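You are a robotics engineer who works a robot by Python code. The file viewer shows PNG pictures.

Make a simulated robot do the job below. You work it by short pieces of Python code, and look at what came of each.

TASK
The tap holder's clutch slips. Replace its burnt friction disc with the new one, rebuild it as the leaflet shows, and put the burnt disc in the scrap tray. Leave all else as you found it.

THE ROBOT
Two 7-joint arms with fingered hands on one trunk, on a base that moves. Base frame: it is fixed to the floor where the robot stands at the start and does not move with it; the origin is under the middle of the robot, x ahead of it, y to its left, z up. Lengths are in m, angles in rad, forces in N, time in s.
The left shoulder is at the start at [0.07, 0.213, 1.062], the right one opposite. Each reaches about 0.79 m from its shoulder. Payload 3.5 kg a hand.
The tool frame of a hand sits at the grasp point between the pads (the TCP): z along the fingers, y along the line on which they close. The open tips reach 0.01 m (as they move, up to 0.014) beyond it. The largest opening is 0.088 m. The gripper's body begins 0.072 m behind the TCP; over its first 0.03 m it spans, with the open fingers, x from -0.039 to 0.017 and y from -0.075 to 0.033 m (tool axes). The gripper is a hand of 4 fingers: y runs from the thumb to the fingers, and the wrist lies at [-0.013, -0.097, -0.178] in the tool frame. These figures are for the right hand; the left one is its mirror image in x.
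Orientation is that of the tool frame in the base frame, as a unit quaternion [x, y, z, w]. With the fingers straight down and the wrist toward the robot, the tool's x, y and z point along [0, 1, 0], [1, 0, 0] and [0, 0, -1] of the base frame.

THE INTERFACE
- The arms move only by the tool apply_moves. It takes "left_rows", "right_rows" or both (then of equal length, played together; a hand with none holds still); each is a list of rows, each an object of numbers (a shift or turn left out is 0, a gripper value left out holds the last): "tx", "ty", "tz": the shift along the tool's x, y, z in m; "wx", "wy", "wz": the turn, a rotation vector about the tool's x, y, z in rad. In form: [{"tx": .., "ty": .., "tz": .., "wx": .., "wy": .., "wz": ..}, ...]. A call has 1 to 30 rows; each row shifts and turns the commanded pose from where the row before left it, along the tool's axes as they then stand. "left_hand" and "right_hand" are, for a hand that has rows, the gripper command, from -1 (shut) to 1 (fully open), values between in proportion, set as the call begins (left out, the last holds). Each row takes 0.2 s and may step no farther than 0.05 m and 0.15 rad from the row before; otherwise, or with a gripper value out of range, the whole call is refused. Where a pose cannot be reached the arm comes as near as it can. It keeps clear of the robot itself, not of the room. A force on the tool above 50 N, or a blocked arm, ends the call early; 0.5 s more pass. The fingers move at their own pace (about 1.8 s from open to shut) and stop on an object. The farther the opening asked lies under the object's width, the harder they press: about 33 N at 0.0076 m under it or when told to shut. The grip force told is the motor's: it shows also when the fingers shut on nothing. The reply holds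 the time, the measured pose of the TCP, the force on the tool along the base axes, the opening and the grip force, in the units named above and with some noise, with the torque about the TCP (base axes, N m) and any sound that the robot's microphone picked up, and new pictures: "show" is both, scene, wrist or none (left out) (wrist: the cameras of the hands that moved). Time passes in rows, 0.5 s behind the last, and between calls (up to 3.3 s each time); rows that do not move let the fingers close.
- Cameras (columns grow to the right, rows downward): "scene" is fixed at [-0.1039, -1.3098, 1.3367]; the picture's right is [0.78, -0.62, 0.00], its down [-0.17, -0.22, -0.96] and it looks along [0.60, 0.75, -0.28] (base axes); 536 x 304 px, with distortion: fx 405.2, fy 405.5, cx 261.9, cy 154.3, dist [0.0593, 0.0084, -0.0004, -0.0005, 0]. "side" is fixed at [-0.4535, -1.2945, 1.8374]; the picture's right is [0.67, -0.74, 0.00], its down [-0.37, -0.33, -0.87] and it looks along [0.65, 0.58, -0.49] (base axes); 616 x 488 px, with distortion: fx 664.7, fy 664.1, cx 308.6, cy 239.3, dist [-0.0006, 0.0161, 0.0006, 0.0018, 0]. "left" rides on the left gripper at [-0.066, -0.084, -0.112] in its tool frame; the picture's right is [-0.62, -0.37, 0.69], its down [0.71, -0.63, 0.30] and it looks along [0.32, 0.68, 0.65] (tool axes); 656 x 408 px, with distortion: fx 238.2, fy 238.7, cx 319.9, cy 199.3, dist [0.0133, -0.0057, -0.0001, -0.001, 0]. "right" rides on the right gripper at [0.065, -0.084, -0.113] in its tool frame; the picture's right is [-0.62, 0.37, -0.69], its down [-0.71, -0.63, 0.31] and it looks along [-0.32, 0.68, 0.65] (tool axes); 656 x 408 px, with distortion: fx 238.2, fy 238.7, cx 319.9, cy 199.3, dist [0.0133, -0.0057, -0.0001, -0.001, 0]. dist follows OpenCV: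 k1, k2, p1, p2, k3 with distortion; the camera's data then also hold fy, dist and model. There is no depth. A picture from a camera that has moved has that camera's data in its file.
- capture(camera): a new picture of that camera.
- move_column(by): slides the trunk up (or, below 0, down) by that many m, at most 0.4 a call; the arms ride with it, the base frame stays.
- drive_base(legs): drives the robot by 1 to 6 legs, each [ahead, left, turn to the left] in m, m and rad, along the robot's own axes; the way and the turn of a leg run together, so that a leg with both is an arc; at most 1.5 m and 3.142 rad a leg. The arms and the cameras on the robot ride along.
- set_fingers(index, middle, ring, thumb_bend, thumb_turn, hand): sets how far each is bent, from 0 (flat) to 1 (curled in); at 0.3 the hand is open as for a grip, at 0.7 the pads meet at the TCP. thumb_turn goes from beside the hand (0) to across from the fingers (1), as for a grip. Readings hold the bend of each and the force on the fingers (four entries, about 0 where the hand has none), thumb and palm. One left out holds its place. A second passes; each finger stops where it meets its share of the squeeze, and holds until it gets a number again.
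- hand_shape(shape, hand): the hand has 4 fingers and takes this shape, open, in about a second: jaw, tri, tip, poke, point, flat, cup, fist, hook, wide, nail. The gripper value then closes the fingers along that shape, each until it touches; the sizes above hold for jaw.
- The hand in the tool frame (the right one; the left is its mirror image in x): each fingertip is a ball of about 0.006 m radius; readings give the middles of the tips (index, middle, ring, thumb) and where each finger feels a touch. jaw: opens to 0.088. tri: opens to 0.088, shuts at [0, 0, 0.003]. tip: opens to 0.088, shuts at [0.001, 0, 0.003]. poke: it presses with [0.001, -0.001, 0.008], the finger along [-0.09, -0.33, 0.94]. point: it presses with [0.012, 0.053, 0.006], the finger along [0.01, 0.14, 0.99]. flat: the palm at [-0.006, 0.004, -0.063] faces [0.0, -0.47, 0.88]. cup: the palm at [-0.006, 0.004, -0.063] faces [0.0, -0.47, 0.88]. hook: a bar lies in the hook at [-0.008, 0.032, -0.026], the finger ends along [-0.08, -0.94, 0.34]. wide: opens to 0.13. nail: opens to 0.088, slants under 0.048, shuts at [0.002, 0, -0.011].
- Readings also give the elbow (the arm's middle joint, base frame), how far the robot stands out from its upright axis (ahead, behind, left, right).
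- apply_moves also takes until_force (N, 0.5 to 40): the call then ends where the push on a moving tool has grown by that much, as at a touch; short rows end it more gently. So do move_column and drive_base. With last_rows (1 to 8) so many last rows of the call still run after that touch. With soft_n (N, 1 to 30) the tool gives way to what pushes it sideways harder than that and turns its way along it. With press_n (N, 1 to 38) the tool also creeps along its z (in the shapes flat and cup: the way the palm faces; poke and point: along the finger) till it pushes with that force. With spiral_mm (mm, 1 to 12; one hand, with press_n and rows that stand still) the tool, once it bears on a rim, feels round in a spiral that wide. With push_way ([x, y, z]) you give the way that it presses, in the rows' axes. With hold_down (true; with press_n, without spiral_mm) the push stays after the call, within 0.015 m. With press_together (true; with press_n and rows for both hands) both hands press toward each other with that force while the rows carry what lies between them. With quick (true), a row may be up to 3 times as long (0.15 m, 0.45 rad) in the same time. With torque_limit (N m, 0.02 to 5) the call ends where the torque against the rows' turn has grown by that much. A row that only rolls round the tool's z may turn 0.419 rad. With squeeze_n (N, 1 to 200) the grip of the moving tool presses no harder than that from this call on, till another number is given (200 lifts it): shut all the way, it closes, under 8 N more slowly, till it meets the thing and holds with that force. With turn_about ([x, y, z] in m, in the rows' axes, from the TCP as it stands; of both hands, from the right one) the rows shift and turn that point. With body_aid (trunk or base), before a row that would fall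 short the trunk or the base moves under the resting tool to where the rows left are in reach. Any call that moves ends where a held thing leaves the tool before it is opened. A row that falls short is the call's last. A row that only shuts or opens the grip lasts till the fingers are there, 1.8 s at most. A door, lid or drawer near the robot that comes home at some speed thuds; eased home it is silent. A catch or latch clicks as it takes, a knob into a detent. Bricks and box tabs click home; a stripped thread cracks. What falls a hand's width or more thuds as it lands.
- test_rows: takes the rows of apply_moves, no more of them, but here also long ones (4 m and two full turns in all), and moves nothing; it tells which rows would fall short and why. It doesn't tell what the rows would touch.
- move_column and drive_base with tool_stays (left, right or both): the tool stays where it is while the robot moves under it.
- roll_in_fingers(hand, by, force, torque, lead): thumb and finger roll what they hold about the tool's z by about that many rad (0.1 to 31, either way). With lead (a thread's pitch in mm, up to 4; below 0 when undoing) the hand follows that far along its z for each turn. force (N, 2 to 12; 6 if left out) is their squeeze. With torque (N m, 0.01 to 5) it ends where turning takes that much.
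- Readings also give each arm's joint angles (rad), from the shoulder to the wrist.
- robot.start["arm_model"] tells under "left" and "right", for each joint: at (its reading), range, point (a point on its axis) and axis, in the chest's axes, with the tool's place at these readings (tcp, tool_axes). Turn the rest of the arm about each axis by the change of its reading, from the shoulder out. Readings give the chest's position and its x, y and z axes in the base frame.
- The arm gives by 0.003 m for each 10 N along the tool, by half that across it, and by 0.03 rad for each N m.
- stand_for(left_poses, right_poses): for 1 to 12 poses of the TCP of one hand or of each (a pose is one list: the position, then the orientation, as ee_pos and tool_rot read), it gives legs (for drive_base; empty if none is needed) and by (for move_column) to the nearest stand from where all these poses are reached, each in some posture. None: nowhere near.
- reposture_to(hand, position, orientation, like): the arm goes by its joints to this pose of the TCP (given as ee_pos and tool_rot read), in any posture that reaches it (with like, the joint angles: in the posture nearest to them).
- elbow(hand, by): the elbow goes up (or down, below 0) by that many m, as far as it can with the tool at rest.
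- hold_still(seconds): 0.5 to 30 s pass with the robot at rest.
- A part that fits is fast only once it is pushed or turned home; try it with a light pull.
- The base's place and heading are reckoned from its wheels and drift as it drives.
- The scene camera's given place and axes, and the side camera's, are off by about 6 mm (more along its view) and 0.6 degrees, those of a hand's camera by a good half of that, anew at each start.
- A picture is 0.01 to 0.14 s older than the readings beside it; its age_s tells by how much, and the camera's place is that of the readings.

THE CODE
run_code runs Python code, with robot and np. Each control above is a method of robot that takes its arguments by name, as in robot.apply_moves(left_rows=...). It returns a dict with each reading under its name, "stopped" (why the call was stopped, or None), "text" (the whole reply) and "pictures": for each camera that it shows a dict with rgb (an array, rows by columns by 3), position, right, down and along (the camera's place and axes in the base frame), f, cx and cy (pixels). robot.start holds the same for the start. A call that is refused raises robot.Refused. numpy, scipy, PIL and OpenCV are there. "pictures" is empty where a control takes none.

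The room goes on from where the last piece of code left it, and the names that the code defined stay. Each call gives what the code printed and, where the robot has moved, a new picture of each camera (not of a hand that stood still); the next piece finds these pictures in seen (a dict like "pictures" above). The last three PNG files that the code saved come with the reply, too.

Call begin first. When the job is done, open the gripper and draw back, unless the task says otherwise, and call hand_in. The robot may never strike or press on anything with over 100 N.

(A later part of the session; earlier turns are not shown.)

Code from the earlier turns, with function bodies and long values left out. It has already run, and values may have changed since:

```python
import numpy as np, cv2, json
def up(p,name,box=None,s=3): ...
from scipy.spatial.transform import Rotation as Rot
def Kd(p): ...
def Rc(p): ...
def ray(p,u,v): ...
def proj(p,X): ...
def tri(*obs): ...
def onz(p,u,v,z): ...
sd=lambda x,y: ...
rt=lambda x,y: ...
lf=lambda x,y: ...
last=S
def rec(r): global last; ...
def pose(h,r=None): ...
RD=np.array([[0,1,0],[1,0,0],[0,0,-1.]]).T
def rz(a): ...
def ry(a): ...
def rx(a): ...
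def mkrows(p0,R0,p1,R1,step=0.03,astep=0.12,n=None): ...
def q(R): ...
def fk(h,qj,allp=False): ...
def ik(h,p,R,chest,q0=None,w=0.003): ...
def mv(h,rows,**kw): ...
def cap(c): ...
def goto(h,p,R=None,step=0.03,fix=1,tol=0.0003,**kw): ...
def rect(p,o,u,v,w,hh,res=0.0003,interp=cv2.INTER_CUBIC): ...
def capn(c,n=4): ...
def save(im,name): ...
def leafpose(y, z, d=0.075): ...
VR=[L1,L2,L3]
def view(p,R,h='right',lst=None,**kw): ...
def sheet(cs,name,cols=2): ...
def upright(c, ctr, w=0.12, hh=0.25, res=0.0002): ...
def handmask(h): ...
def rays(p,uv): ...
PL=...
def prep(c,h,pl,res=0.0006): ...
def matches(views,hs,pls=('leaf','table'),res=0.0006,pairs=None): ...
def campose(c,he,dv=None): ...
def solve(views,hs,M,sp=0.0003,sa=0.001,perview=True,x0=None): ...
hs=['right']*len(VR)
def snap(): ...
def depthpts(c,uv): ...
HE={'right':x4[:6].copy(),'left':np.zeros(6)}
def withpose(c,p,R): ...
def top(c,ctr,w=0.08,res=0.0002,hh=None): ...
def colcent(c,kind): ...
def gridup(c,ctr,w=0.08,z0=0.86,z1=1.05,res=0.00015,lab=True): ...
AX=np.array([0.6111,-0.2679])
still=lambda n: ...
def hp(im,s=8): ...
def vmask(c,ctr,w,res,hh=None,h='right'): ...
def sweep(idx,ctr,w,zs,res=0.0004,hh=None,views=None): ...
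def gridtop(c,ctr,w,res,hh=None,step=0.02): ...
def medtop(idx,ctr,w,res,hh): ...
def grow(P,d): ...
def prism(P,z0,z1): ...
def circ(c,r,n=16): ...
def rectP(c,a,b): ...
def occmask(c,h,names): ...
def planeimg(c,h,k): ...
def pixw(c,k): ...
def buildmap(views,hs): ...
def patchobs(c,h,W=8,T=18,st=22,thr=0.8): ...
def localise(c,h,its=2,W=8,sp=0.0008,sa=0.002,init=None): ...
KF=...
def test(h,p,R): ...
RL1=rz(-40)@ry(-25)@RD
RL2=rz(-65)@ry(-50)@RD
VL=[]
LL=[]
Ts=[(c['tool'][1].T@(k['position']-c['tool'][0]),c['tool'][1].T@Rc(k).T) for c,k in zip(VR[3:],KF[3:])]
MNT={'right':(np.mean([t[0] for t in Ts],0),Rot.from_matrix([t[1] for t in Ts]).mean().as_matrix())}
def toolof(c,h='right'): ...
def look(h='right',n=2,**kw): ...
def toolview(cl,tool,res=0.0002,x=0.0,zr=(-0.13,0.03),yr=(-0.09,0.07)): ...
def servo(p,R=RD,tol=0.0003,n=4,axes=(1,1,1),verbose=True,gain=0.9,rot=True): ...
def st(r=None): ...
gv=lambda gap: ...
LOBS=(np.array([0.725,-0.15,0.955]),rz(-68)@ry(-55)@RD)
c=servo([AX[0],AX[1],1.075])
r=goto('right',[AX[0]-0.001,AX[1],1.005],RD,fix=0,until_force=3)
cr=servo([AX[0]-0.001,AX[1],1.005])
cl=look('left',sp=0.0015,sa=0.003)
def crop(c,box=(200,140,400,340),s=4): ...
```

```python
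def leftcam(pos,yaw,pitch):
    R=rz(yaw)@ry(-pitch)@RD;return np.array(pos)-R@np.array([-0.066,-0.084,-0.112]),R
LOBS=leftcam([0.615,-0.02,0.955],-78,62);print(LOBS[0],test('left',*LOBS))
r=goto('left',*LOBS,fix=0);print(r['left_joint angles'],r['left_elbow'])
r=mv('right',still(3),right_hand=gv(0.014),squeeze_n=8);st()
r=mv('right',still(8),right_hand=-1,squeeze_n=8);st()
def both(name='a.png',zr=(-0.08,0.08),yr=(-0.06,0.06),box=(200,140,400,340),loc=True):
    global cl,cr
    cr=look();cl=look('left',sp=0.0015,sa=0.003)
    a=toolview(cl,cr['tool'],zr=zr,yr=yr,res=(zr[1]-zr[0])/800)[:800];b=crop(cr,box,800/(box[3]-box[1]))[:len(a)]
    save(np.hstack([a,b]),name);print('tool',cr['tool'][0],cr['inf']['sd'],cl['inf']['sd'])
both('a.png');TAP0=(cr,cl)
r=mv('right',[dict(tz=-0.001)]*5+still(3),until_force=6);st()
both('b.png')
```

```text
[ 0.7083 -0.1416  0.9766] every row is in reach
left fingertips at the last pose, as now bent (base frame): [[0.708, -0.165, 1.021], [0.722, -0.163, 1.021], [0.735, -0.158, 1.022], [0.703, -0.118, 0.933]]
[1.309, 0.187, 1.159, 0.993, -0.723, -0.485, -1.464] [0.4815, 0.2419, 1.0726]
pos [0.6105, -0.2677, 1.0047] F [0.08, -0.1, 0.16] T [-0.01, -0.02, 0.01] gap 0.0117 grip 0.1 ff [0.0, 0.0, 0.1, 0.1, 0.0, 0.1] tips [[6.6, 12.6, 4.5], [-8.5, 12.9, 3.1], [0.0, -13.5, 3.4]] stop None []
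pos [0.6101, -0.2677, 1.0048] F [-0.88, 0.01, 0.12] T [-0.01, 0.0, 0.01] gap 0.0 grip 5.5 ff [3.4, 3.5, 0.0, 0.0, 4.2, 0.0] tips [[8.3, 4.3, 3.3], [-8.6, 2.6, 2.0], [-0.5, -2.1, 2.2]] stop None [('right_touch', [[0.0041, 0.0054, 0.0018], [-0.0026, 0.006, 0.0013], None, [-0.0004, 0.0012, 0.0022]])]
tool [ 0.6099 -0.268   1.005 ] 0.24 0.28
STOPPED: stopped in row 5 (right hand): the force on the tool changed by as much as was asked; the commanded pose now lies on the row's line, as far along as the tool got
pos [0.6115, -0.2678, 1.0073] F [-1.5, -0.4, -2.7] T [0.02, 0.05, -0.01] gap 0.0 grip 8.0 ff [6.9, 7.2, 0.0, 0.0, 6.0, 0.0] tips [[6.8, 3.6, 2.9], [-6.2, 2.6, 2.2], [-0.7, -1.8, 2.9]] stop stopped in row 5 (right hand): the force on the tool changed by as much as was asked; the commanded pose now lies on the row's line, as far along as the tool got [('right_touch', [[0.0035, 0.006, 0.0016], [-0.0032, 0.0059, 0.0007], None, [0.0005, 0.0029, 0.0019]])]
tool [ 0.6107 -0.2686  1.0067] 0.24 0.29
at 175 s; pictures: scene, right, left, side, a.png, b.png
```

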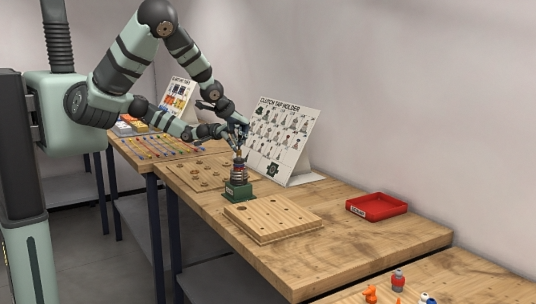

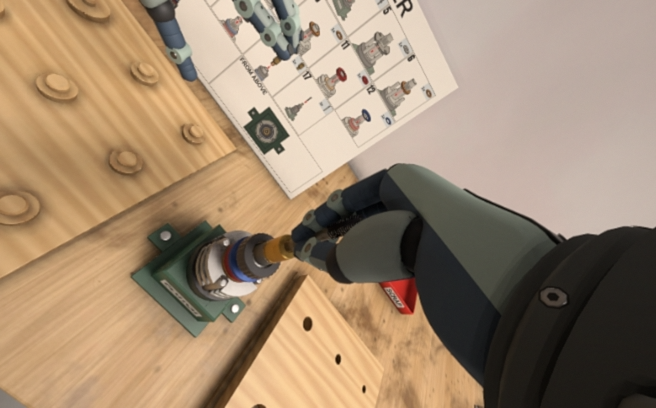

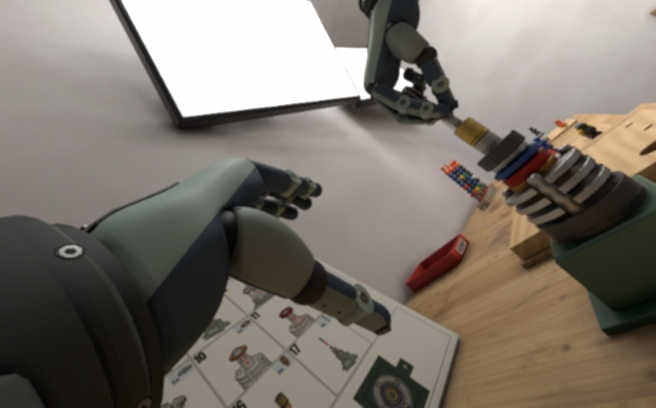

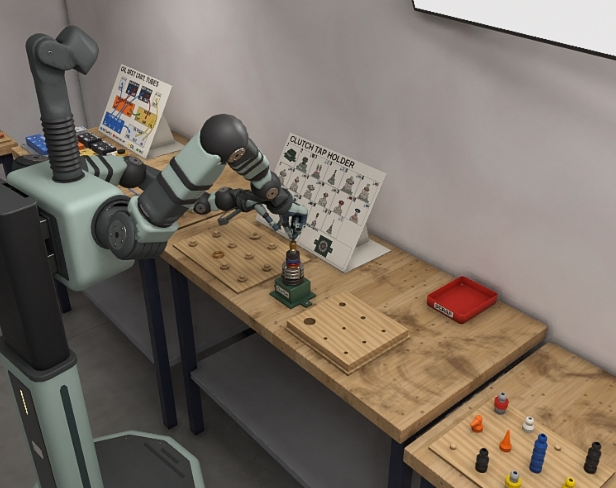

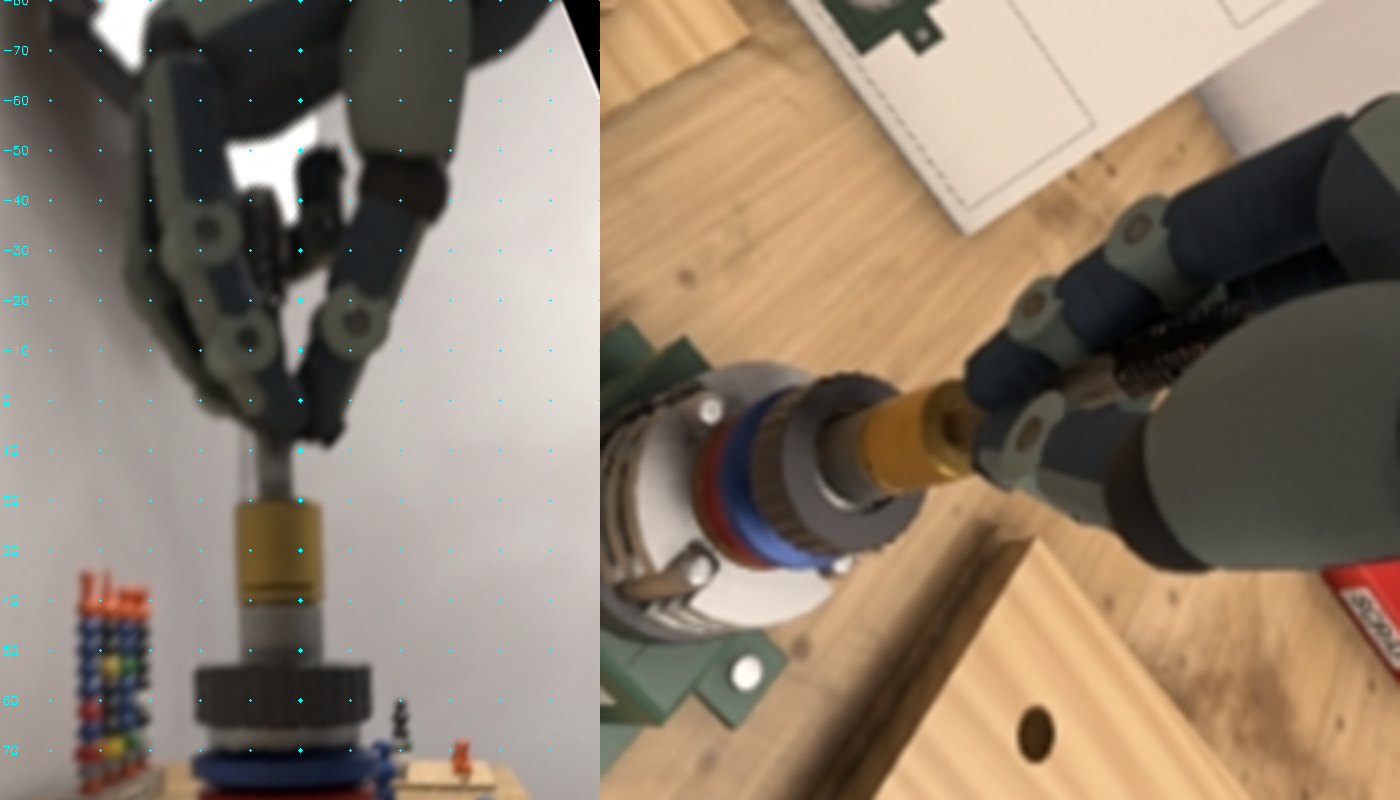

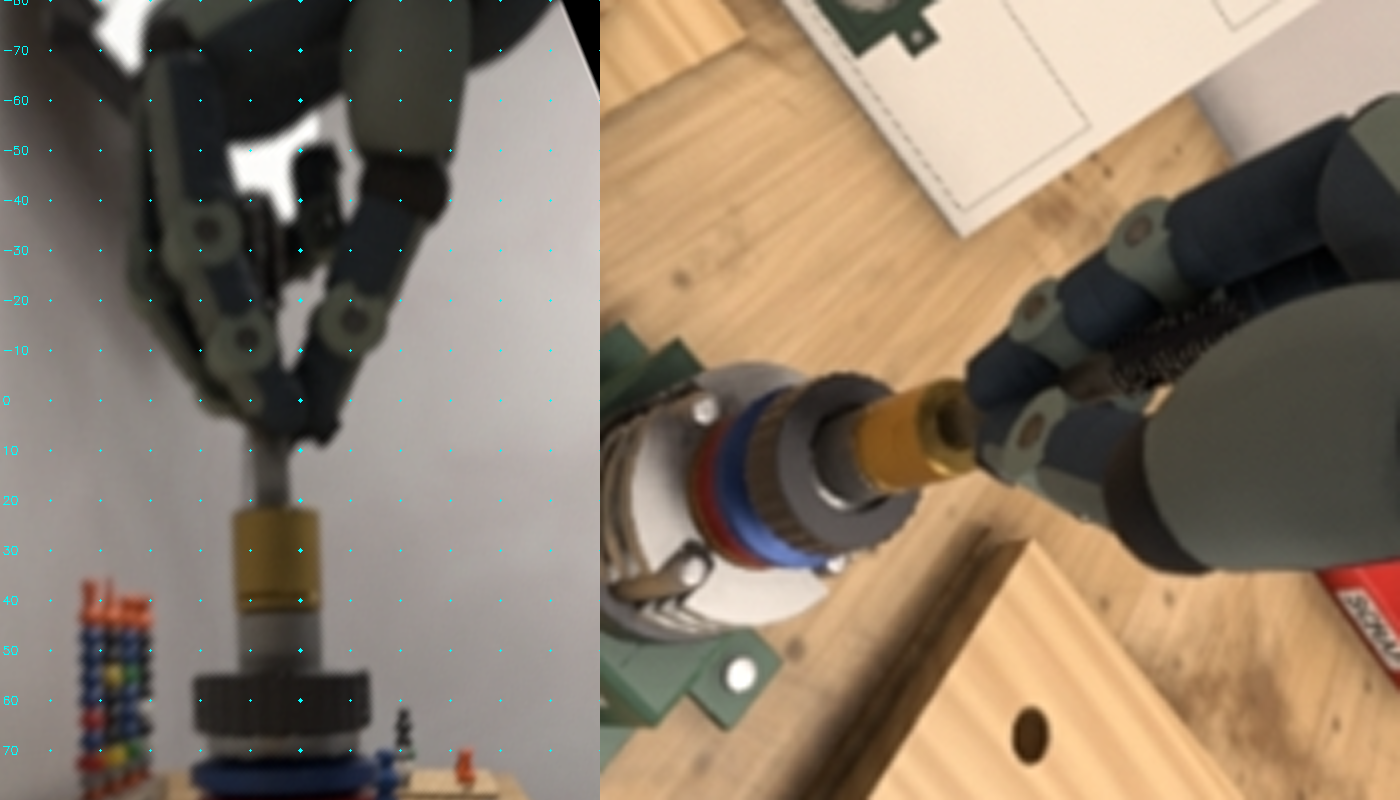

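```python
r=mv('right',[dict(tz=0.001)]*3+still(2),until_force=6);st()
r=mv('right',still(6),right_hand=gv(0.036));st()
r=goto('right',[AX[0],AX[1],1.075],RD,fix=0,until_force=3)
r=rec(robot.hand_shape(shape='tip',hand='right'))
r=mv('right',still(6),right_hand=gv(0.025));st()
r=goto('right',[AX[0],AX[1],1.036],RD,fix=0,until_force=3)
servo([AX[0],AX[1],1.036]);st()
both('a.png',zr=(-0.06,0.1))
```

```text
pos [0.6118, -0.2671, 1.0055] F [-2.19, 0.33, 3.19] T [-0.03, 0.07, -0.01] gap 0.0 grip 8.4 ff [3.3, 2.2, 0.0, 0.0, 7.0, 0.1] tips [[7.5, 3.5, 2.4], [-7.3, 0.5, 2.4], [0.4, -1.2, 2.1]] stop None [('right_touch', [[0.0039, 0.0062, -0.0014], [-0.0034, 0.0049, -0.0003], None, [0.0004, 0.0034, 0.0018]])]
pos [0.6122, -0.2674, 1.0055] F [-0.37, -0.03, 0.18] T [0.01, -0.04, -0.03] gap 0.0364 grip 0.0 ff [0.1, 0.0, 0.0, 0.1, 0.0, 0.0] tips [[6.8, 24.8, 2.7], [-7.0, 23.4, 2.6], [0.1, -25.3, 2.9]] stop None []
pos [0.6089, -0.2687, 1.0721] F [-0.03, 0.15, -0.07] T [-0.04, -0.01, -0.03] gap 0.0256 grip 0.0 ff [0.0, 0.0, 0.1, 0.0, 0.0, 0.0] tips [[-0.6, 17.5, 3.1], [-6.4, -3.7, -39.2], [-0.1, -18.5, 2.3]] stop None []
servo 4 err mm [-0.14 -0.56  0.52] mrad [ 2.  -0.6 -4.7] sd 0.27
pos [0.6114, -0.2672, 1.0345] F [0.03, -0.32, -0.19] T [0.05, 0.0, 0.0] gap 0.0256 grip 0.0 ff [0.1, 0.2, 0.0, 0.1, 0.0, 0.0] tips [[-0.6, 17.5, 3.1], [-6.4, -3.7, -39.2], [-0.1, -18.5, 2.3]] stop None []
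tool [ 0.6112 -0.2673  1.0355] 0.27 0.29
at 192 s; pictures: scene, right, side, a.png
```

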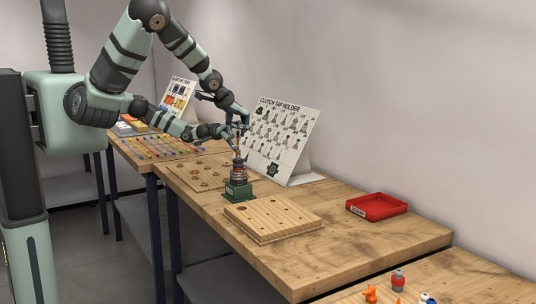

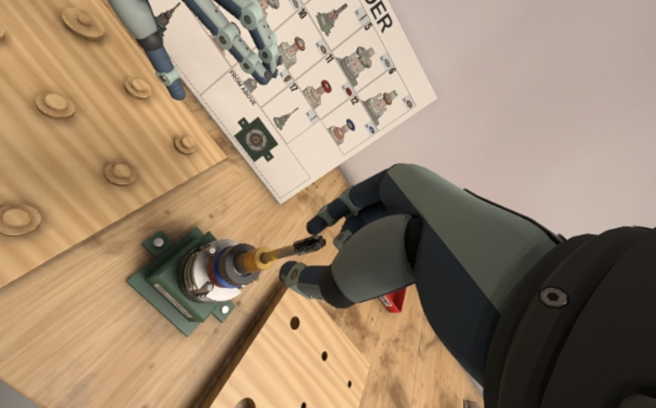

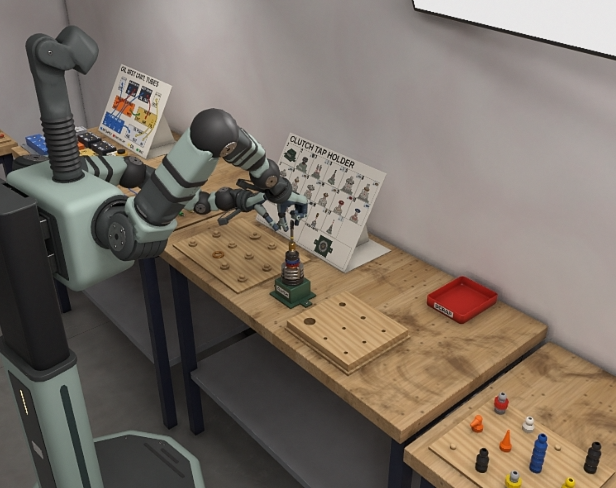

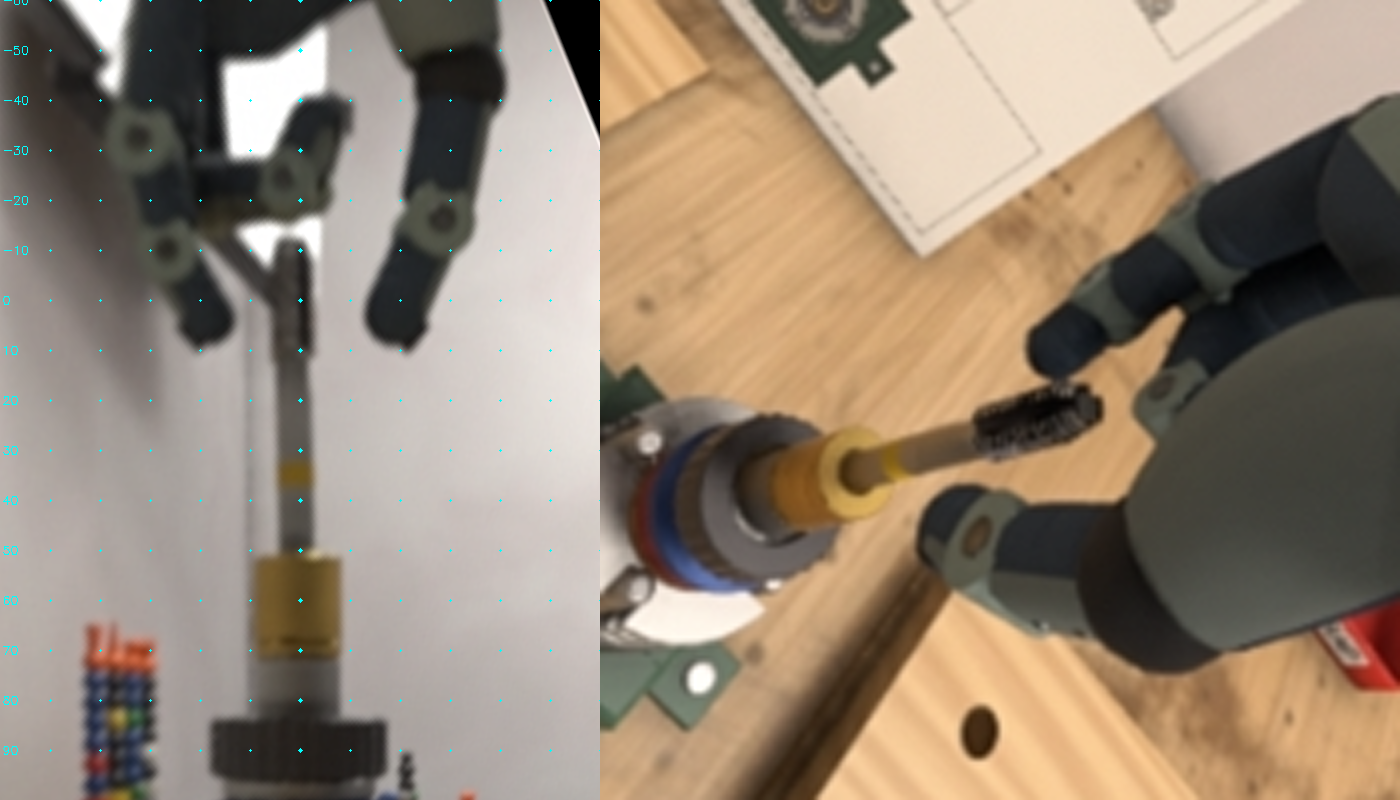

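```python
def tvpt(tool,px,py,zr,yr=(-0.06,0.06),x=0.0):
    res=(zr[1]-zr[0])/800;p,R=tool;return p+R@np.array([x,yr[1]-px*res,zr[0]+py*res])
def croppx(px,py,box=(200,140,400,340),x0=600):
    s=800/(box[3]-box[1]);return box[0]+(px-x0+.5)/s-.5,box[1]+(py+.5)/s-.5
def planeof(c,a,b):
    o,r1=ray(c,*a);_,r2=ray(c,*b);n=np.cross(r1,r2);return o,n/np.linalg.norm(n)
def axis2(lp,rp,zr,zs):
    A=[proj(cl,tvpt(cr['tool'],*q_,zr))[0] for q_ in lp];o1,n1=planeof(cl,*A);o2,n2=planeof(cr,*[croppx(*q_) for q_ in rp])
    return [np.linalg.solve([n1,n2,[0,0,1]],[o1@n1,o2@n2,z]) for z in zs]
a=axis2([(292,280),(296,540)],[(1075,409),(893,461)],(-0.06,0.1),[1.033,0.985]);print(a,[cr['tool'][1].T@(x-cr['tool'][0])*1e3 for x in a])
```

```text
[array([ 0.6127, -0.2681,  1.033 ]), array([ 0.6121, -0.268 ,  0.985 ])] [array([-0.8014,  1.4884,  2.4741]), array([-0.7418,  0.7509, 50.4727])]
at 192 s; pictures: none, as the robot has not moved
```

```python
servo([0.6120,-0.268,1.036],rot=False,n=3)
r=mv('right',still(3),right_hand=gv(0.014),squeeze_n=8)
r=mv('right',still(8),right_hand=-1,squeeze_n=8);st()
r=mv('right',[dict(tz=-0.002)]*5+still(3),until_force=4);st()
both('a.png',zr=(-0.04,0.1))
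```

```text
servo 1 err mm [-0.07 -0.02  0.19] mrad [ 3.1 -0.6 -4.6] sd 0.27
pos [0.6126, -0.2683, 1.0355] F [-0.03, -0.17, -0.01] T [0.0, -0.01, 0.01] gap 0.0062 grip 7.9 ff [6.8, 0.0, 0.0, 0.0, 6.9, 0.0] tips [[2.0, 8.0, 2.9], [-6.4, -1.9, -49.3], [0.3, -8.9, 2.0]] stop None [('right_touch', [[0.0017, 0.0041, 0.0031], None, None, [0.0008, -0.0053, 0.0018]])]
STOPPED: stopped in row 3 (right hand): the force on the tool changed by as much as was asked; the commanded pose now lies on the row's line, as far along as the tool got
pos [0.6127, -0.2685, 1.0361] F [-0.6, -1.5, -0.1] T [0.0, -0.01, 0.04] gap 0.0053 grip 8.1 ff [6.6, 0.0, 0.1, 0.1, 6.4, 0.0] tips [[1.6, 7.2, 3.4], [-6.4, -1.9, -49.3], [0.8, -9.6, 2.1]] stop stopped in row 3 (right hand): the force on the tool changed by as much as was asked; the commanded pose now lies on the row's line, as far along as the tool got [('right_touch', [[0.0007, 0.0043, 0.0029], None, None, [0.0009, -0.0047, 0.0017]])]
tool [ 0.6121 -0.2684  1.0361] 0.27 0.28
at 197 s; pictures: scene, right, side, a.png
```

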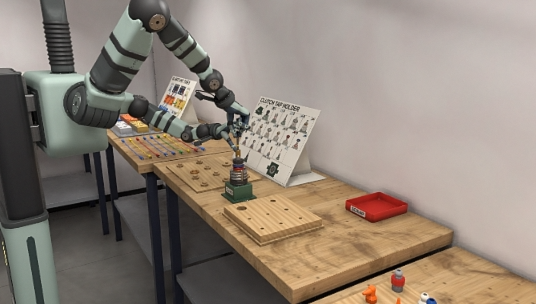

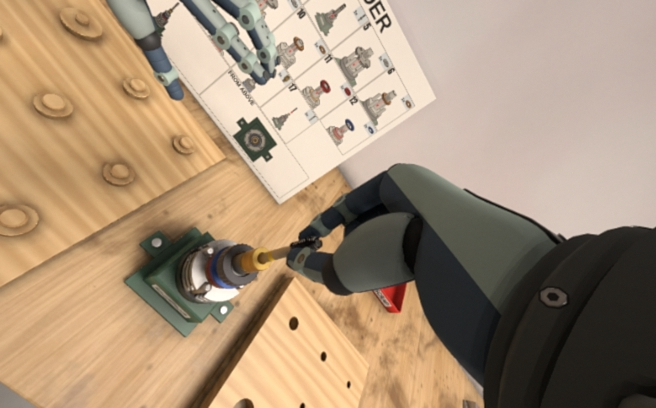

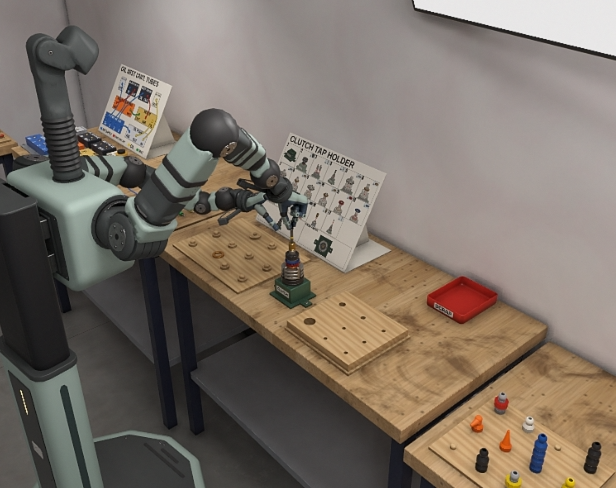

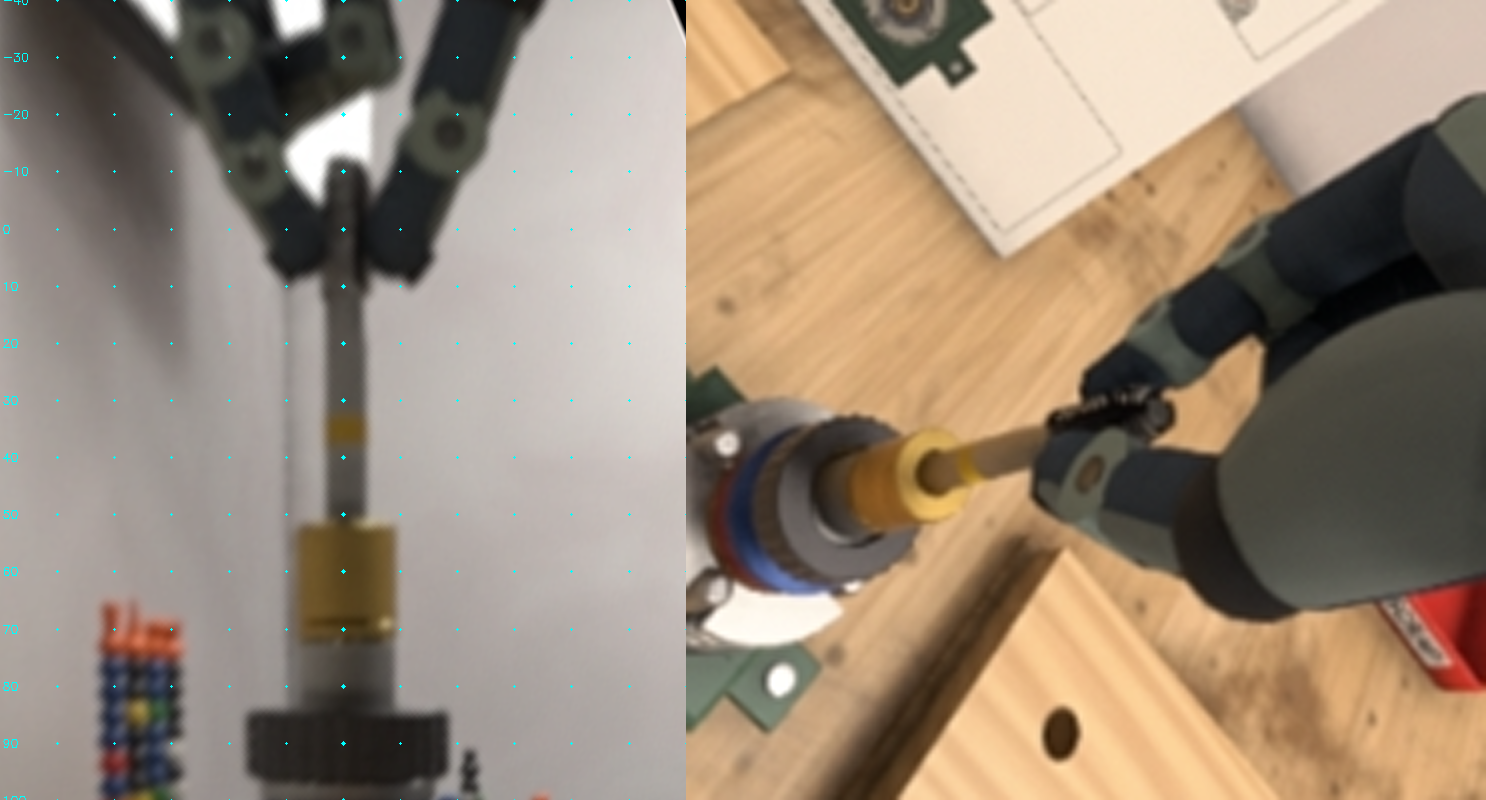

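```python
r=mv('right',still(4),right_hand=-1,squeeze_n=14);st()
def stp(): 
    r=last;print(r['right_ee_pos'],r.get('right_mean force',r['right_ft_force']),r['right_finger_gap'],r['right_finger forces'],r['stopped'],[l for l in r['text'].split('\n') if 'sound' in l or 'hear' in l])
for k in range(6):
    r=mv('right',[dict(tz=-0.001)]+still(3),until_force=10);stp()
    if r['stopped'] or r.get('right_mean force',r['right_ft_force'])[2]<-9: break
both('a.png',zr=(-0.04,0.14));print(r['text'])
```

```text
pos [0.6119, -0.2689, 1.0379] F [0.27, -0.22, -0.32] T [0.01, -0.04, 0.03] gap 0.0042 grip 13.5 ff [12.8, 0.0, 0.0, 0.0, 12.7, 0.0] tips [[1.6, 7.2, 3.4], [-6.4, -1.9, -49.3], [1.7, -9.3, 2.0]] stop None [('right_touch', [[0.0012, 0.0036, 0.0028], None, None, [0.0014, -0.0054, 0.0026]])]
[0.6119, -0.2689, 1.038] [-0.16, 0.1, -2.34] 0.0042 [12.6, 0.0, 0.1, 0.0, 12.8, 0.0] None []
[0.6118, -0.2689, 1.0384] [0.29, 0.02, -4.71] 0.0039 [12.1, 0.1, 0.0, 0.0, 12.0, 0.0] None []
[0.6114, -0.2678, 1.0385] [0.04, -0.05, -8.0] 0.0039 [11.7, 0.0, 0.1, 0.0, 11.7, 0.0] None []
[0.6114, -0.2678, 1.0384] [0.06, -0.06, -8.0] 0.0039 [11.8, 0.0, 0.0, 0.1, 11.7, 0.0] None []
[0.6123, -0.2681, 1.0403] [0.19, -0.05, -8.13] 0.0039 [11.8, 0.0, 0.0, 0.0, 11.7, 0.0] None []
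[0.613, -0.2683, 1.0398] [0.06, -0.13, -8.14] 0.0039 [11.7, 0.1, 0.1, 0.0, 11.7, 0.0] None []
tool [ 0.613  -0.268   1.0405] 0.28 0.29
time: 205.2
left_ee_pos: [0.7092, -0.1399, 0.9778]
left_tool_rot: [0.851, 0.088, 0.054, 0.515]
left_ft_force: [0.1, -0.5, 0.6]
left_mean force: [0.44, -0.41, -0.1]
left_ft_torque: [0.03, -0.02, -0.01]
left_finger_gap: 0.088
left_gripper_force: 0.0
left_shape: jaw
left_bend: [0.3, 0.3, 0.3, 0.3, 0.97]
left_finger forces: [0.0, 0.0, 0.1, 0.0, 0.1, 0.0]
left_fingertips: [[-0.0049, 0.0484, 0.0029], [0.0096, 0.0503, 0.0031], [0.0234, 0.0498, -0.0005], [0.0007, -0.0501, 0.0017]]
left_joint angles: [1.311, 0.19, 1.157, 1.0, -0.723, -0.482, -1.466]
left_elbow: [0.481, 0.2399, 1.0729]
right_ee_pos: [0.613, -0.2683, 1.0398]
right_tool_rot: [0.709, 0.705, 0.001, 0.001]
right_ft_force: [-0.5, -0.7, -8.9]
right_mean force: [0.06, -0.13, -8.14]
right_ft_torque: [-0.01, 0.01, 0.03]
right_finger_gap: 0.0039
right_gripper_force: 13.9
right_shape: tip
right_bend: [0.68, 1.0, 1.0, 0.68, 1.0]
right_finger forces: [11.7, 0.1, 0.1, 0.0, 11.7, 0.0]
right_fingertips: [[0.0016, 0.0072, 0.0034], [-0.0064, -0.0019, -0.0493], [-0.0205, -0.0038, -0.0556], [0.0006, -0.0092, 0.002]]
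right_touch: [[0.0005, 0.005, 0.0035], -, -, [0.0025, -0.005, 0.0021]]
right_joint angles: [2.864, 0.562, 0.194, 2.176, 0.49, -0.002, -0.349]
right_elbow: [0.2958, -0.3645, 1.3971]
right joints allow a turn about the tool's z of: [4.014, -3.84]
trunk travel left (down, up): [-0.723, 0.117]
robot x, y, heading: [0.1298, 0.0018, -0.001]
stands out: [0.613, 0.265, 0.318, 0.439]
chest position: [0.1344, -0.0017, 1.1594]
chest axes: [[1.0, -0.0001, -0.0043], [0.0001, 1.0, 0.0014], [0.0043, -0.0014, 1.0]]
at 205 s; pictures: scene, right, side, a.png
```

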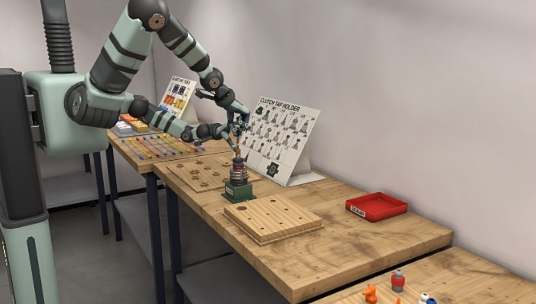

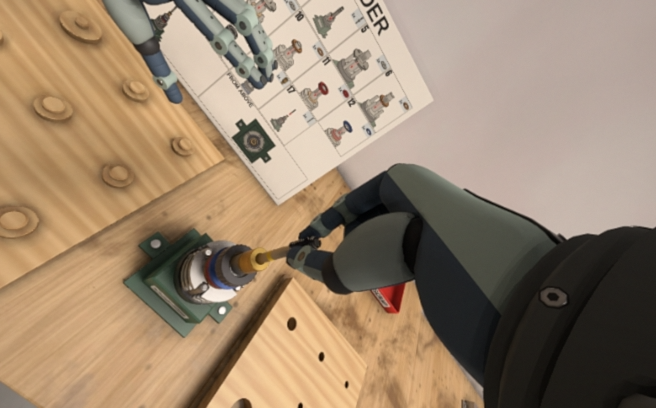

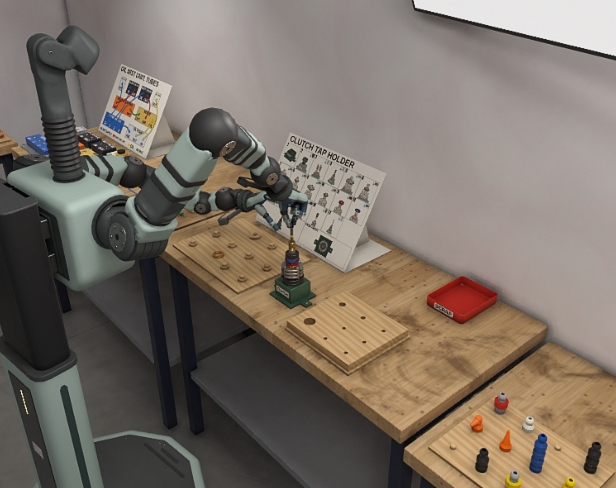

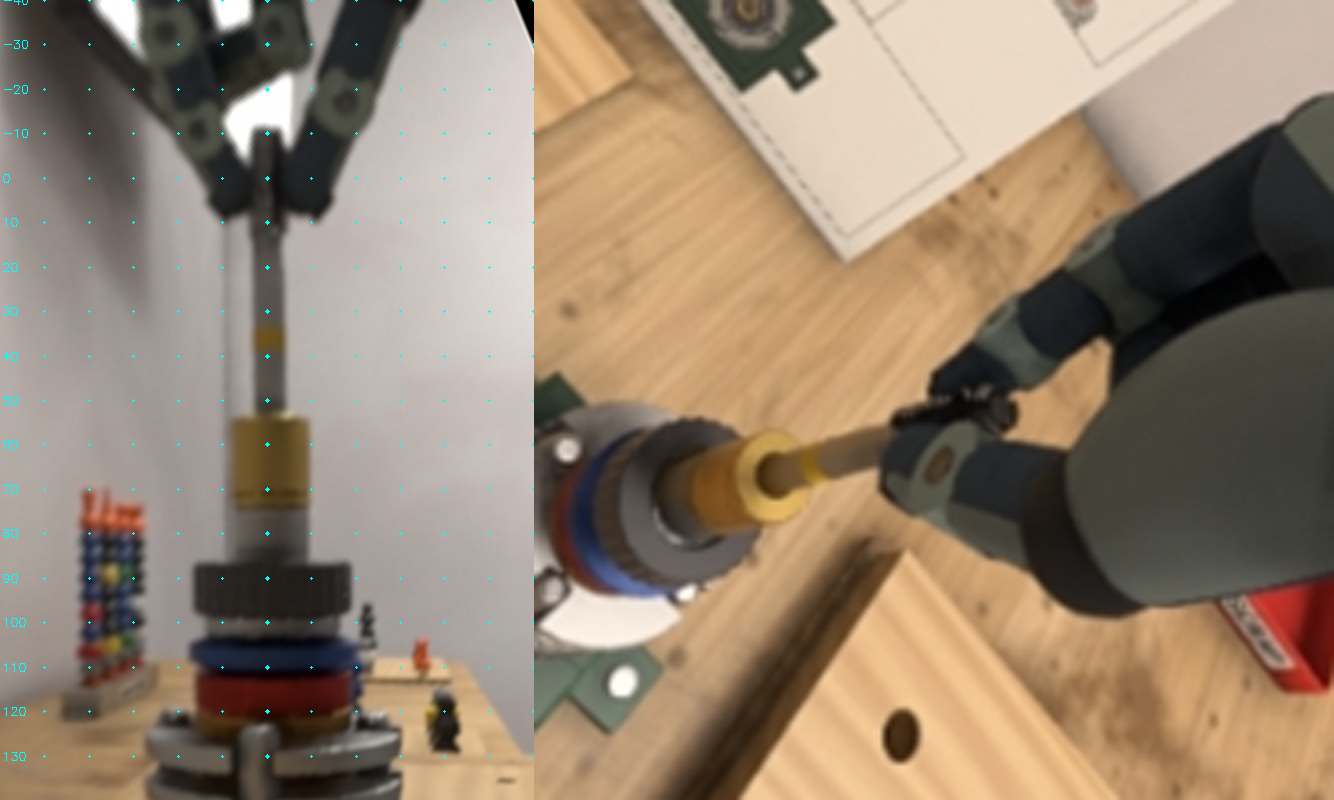

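```python
cA=cl
for k in range(7):
    r=mv('right',[dict(tz=0.001)]+still(3),until_force=10);stp()
    if r['stopped'] or r.get('right_mean force',r['right_ft_force'])[2]>-1: break
cB=look('left',sp=0.0015,sa=0.003)
save(np.hstack([gridup(c,AX,z0=0.86,z1=1.0) for c in (TAP0[1],cA,cB)]),'a.png')
```

```text
[0.6131, -0.2684, 1.04] [0.13, -0.15, -7.86] 0.0039 [11.7, 0.0, 0.1, 0.0, 11.7, 0.0] None []
[0.6145, -0.2689, 1.0378] [0.18, -0.05, -7.94] 0.0038 [12.0, 0.0, 0.1, 0.0, 11.8, 0.0] None []
[0.6137, -0.2682, 1.0377] [-0.07, -0.37, -7.96] 0.0039 [11.9, 0.1, 0.1, 0.1, 12.0, 0.0] None []
[0.6136, -0.2682, 1.0377] [0.05, 0.1, -6.86] 0.0039 [11.9, 0.0, 0.1, 0.1, 12.0, 0.1] None []
[0.6133, -0.2681, 1.0372] [-0.14, -0.2, -4.1] 0.0039 [12.0, 0.0, 0.0, 0.1, 12.6, 0.0] None []
[0.6136, -0.2682, 1.0371] [-0.15, -0.23, -1.47] 0.0039 [12.5, 0.0, 0.1, 0.0, 12.5, 0.1] None []
[0.614, -0.2682, 1.0366] [-0.62, -0.06, 0.38] 0.0039 [12.8, 0.0, 0.0, 0.0, 13.5, 0.1] None []
at 213 s; pictures: scene, right, side, a.png
```

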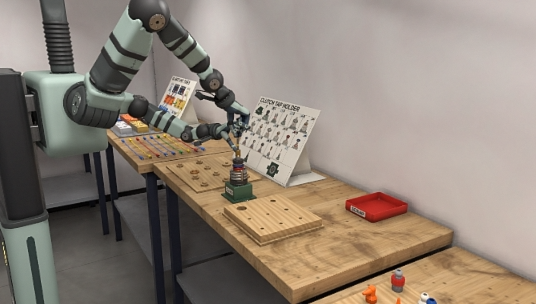

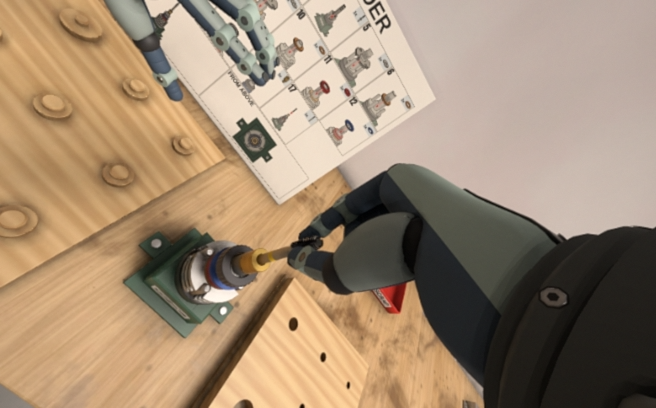

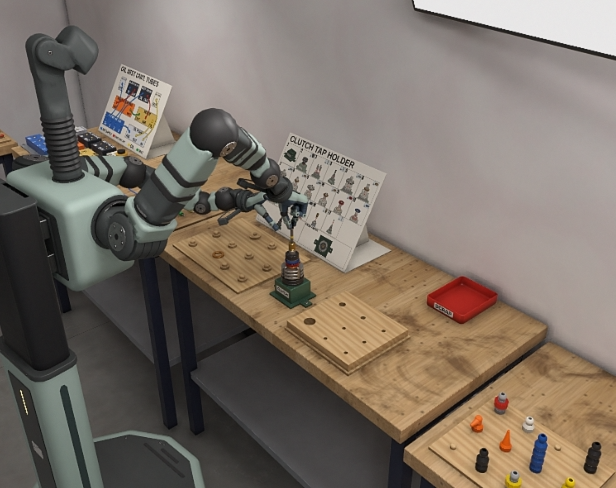

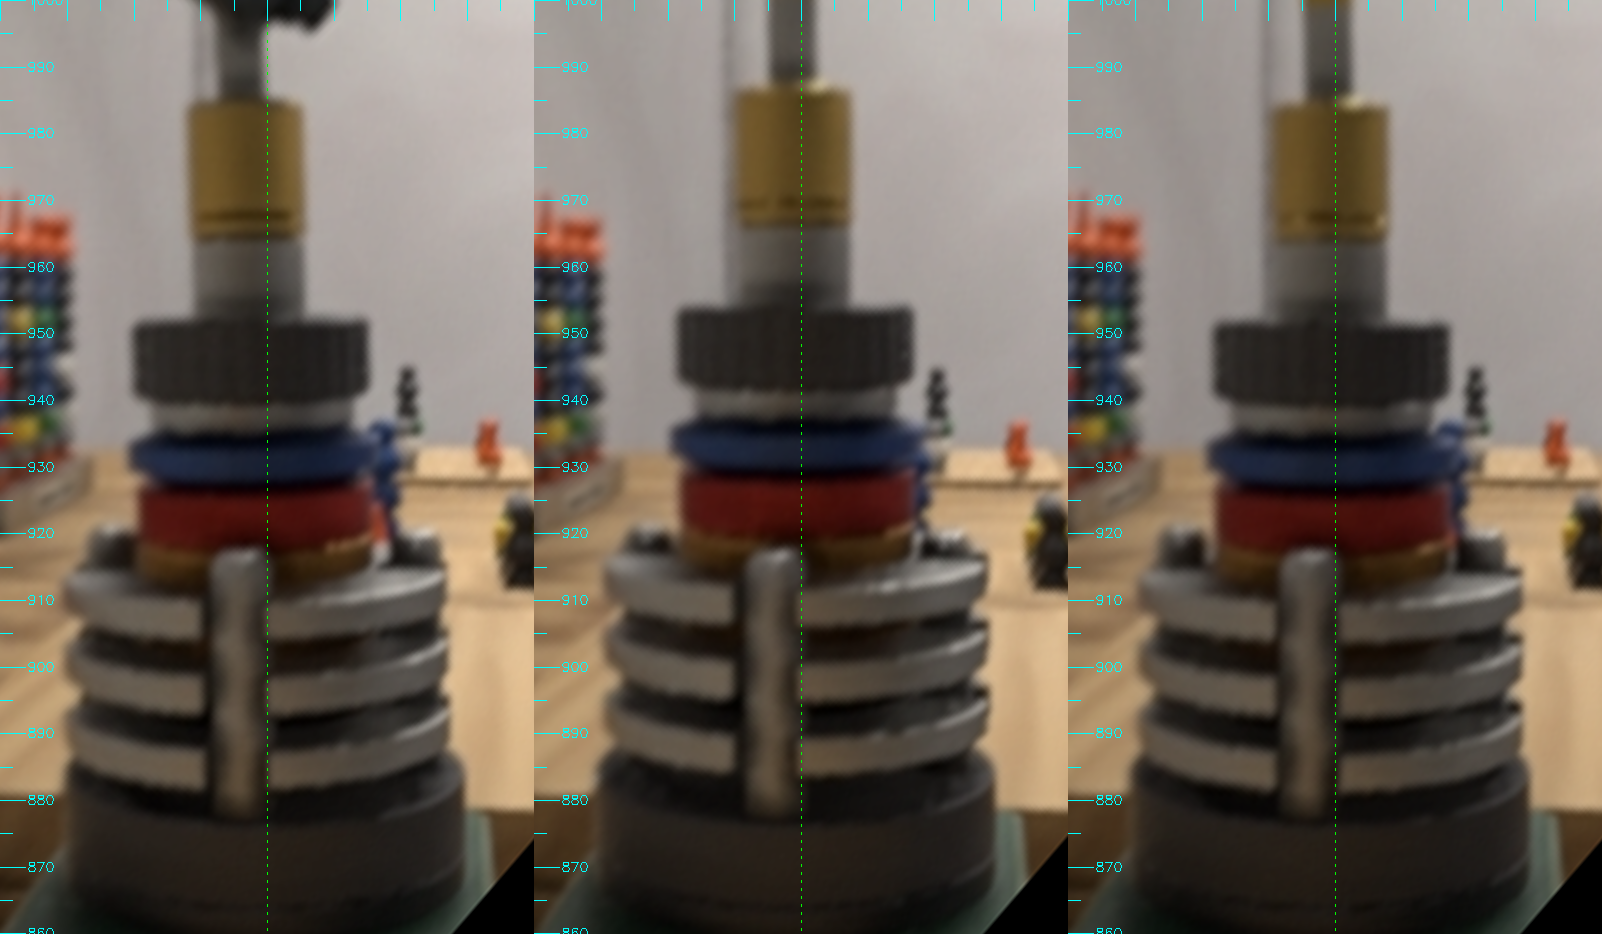

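```python
o,u,v,w,hh=PL['leaf']
def leafzoom(a,b,w_,h_,res=0.0001):
    acc=0;ws=0
    for c in KF:
        O=o+a*u+b*v;X=O+w_/2*u+h_/2*v-c['position'];d=np.linalg.norm(X);xc=Rc(c)@X
        if xc[2]<=0: continue
        cm=dict(c);cm['rgb']=occmask(c,'right',['holder']);m=rect(cm,O,u,v,w_,h_,res,cv2.INTER_NEAREST)>0
        if m.mean()<0.5: continue
        im=rect(c,O,u,v,w_,h_,res).astype(np.float32);im*=215/np.percentile(im[m],75,axis=0)
        wt=(abs(X@np.cross(u,v))/d/d**2/(xc[2]/d)**3)**4*m;acc=acc+im*wt[...,None];ws=ws+wt
    im=acc/(ws[...,None]+1e-9);im=im+1.2*(im-cv2.GaussianBlur(im,(0,0),7));return im.clip(0,255).astype(np.uint8)
save(leafzoom(0.125,0.155,0.205,0.075,0.00013),'a.png')
save(leafzoom(0.20,0.225,0.20,0.075,0.00015),'b.png')
```

```text
at 213 s; pictures: a.png, b.png
```

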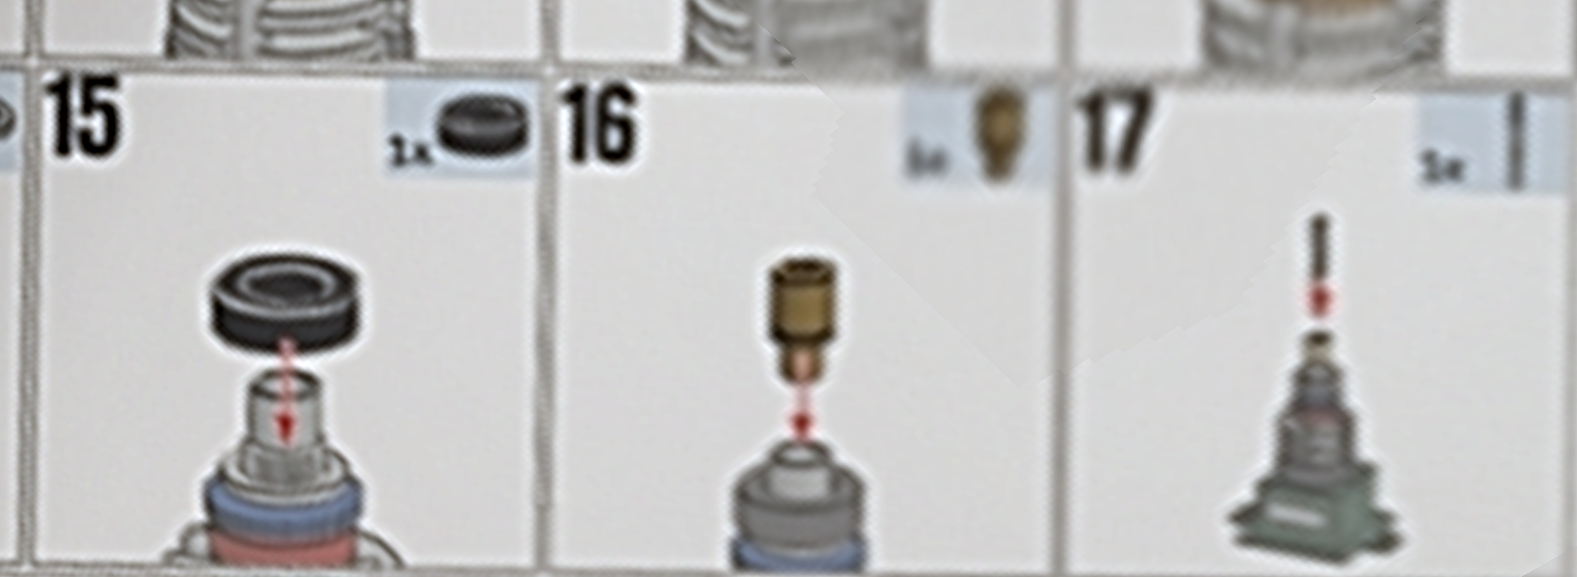

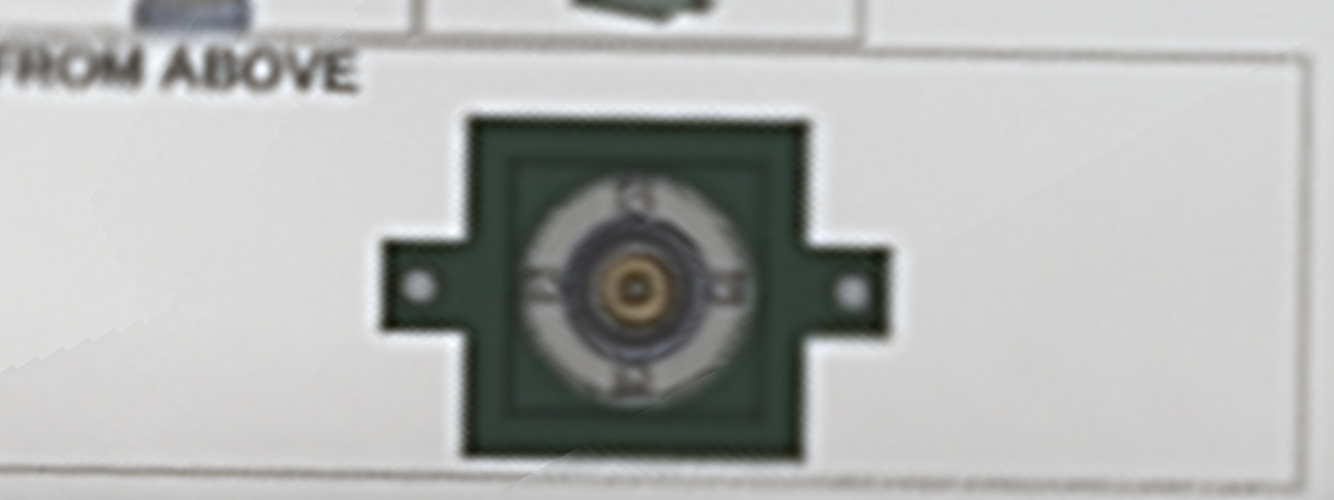

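```python
R0=Rc(cl).T;cc=cap('left');p_,R_=campose(cc,HE['left']);pt,Rt=pose('left')
Ts=[]
for c in VL:
    p_,R_=campose(c,HE['left']);Ts.append((c['tool'][1].T@(p_-c['tool'][0]),c['tool'][1].T@R_))
MNT['left']=(np.mean([t[0] for t in Ts],0),Rot.from_matrix([t[1] for t in Ts]).mean().as_matrix());print(MNT['left'])
RH=rz(-20)@rx(-52)@RD;NUT=np.array([AX[0]+0.0005,AX[1],0.9462])
pre=NUT-0.10*RH[:,2];print(pre,RH)
rec(robot.hand_shape(shape='tip',hand='left'))
print(test('left',pre+[0,0.04,0],RH))
r=goto('left',pre+[0,0.04,0],RH,fix=0,left_hand=gv(0.06));print(r['left_joint angles'],r['left_elbow'],r['left_ee_pos'])
print(test('left',NUT-0.003*RH[:,2],RH))
```

```text
(array([-0.0641, -0.0841, -0.1137]), array([[-0.6181,  0.7124,  0.3324],
       [-0.3676, -0.6356,  0.6789],
       [ 0.6949,  0.2975,  0.6547]]))
[ 0.6386 -0.1939  1.0078] [[ 0.2106  0.9397 -0.2695]
 [ 0.5785 -0.342  -0.7405]
 [-0.788   0.     -0.6157]]
every row is in reach
left fingertips at the last pose, as now bent (base frame): [[0.683, -0.172, 1.006], [0.647, -0.122, 1.023], [0.649, -0.108, 1.017], [0.591, -0.138, 1.006]]
[1.695, 0.323, 1.312, 1.639, 0.302, 0.084, -0.274] [0.4901, 0.2794, 1.1889] [0.6384, -0.1529, 1.0066]
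every row is in reach
left fingertips at the last pose, as now bent (base frame): [[0.645, -0.282, 0.946], [0.622, -0.232, 0.968], [0.624, -0.219, 0.96], [0.577, -0.256, 0.947]]
at 217 s; pictures: scene, left, side
```

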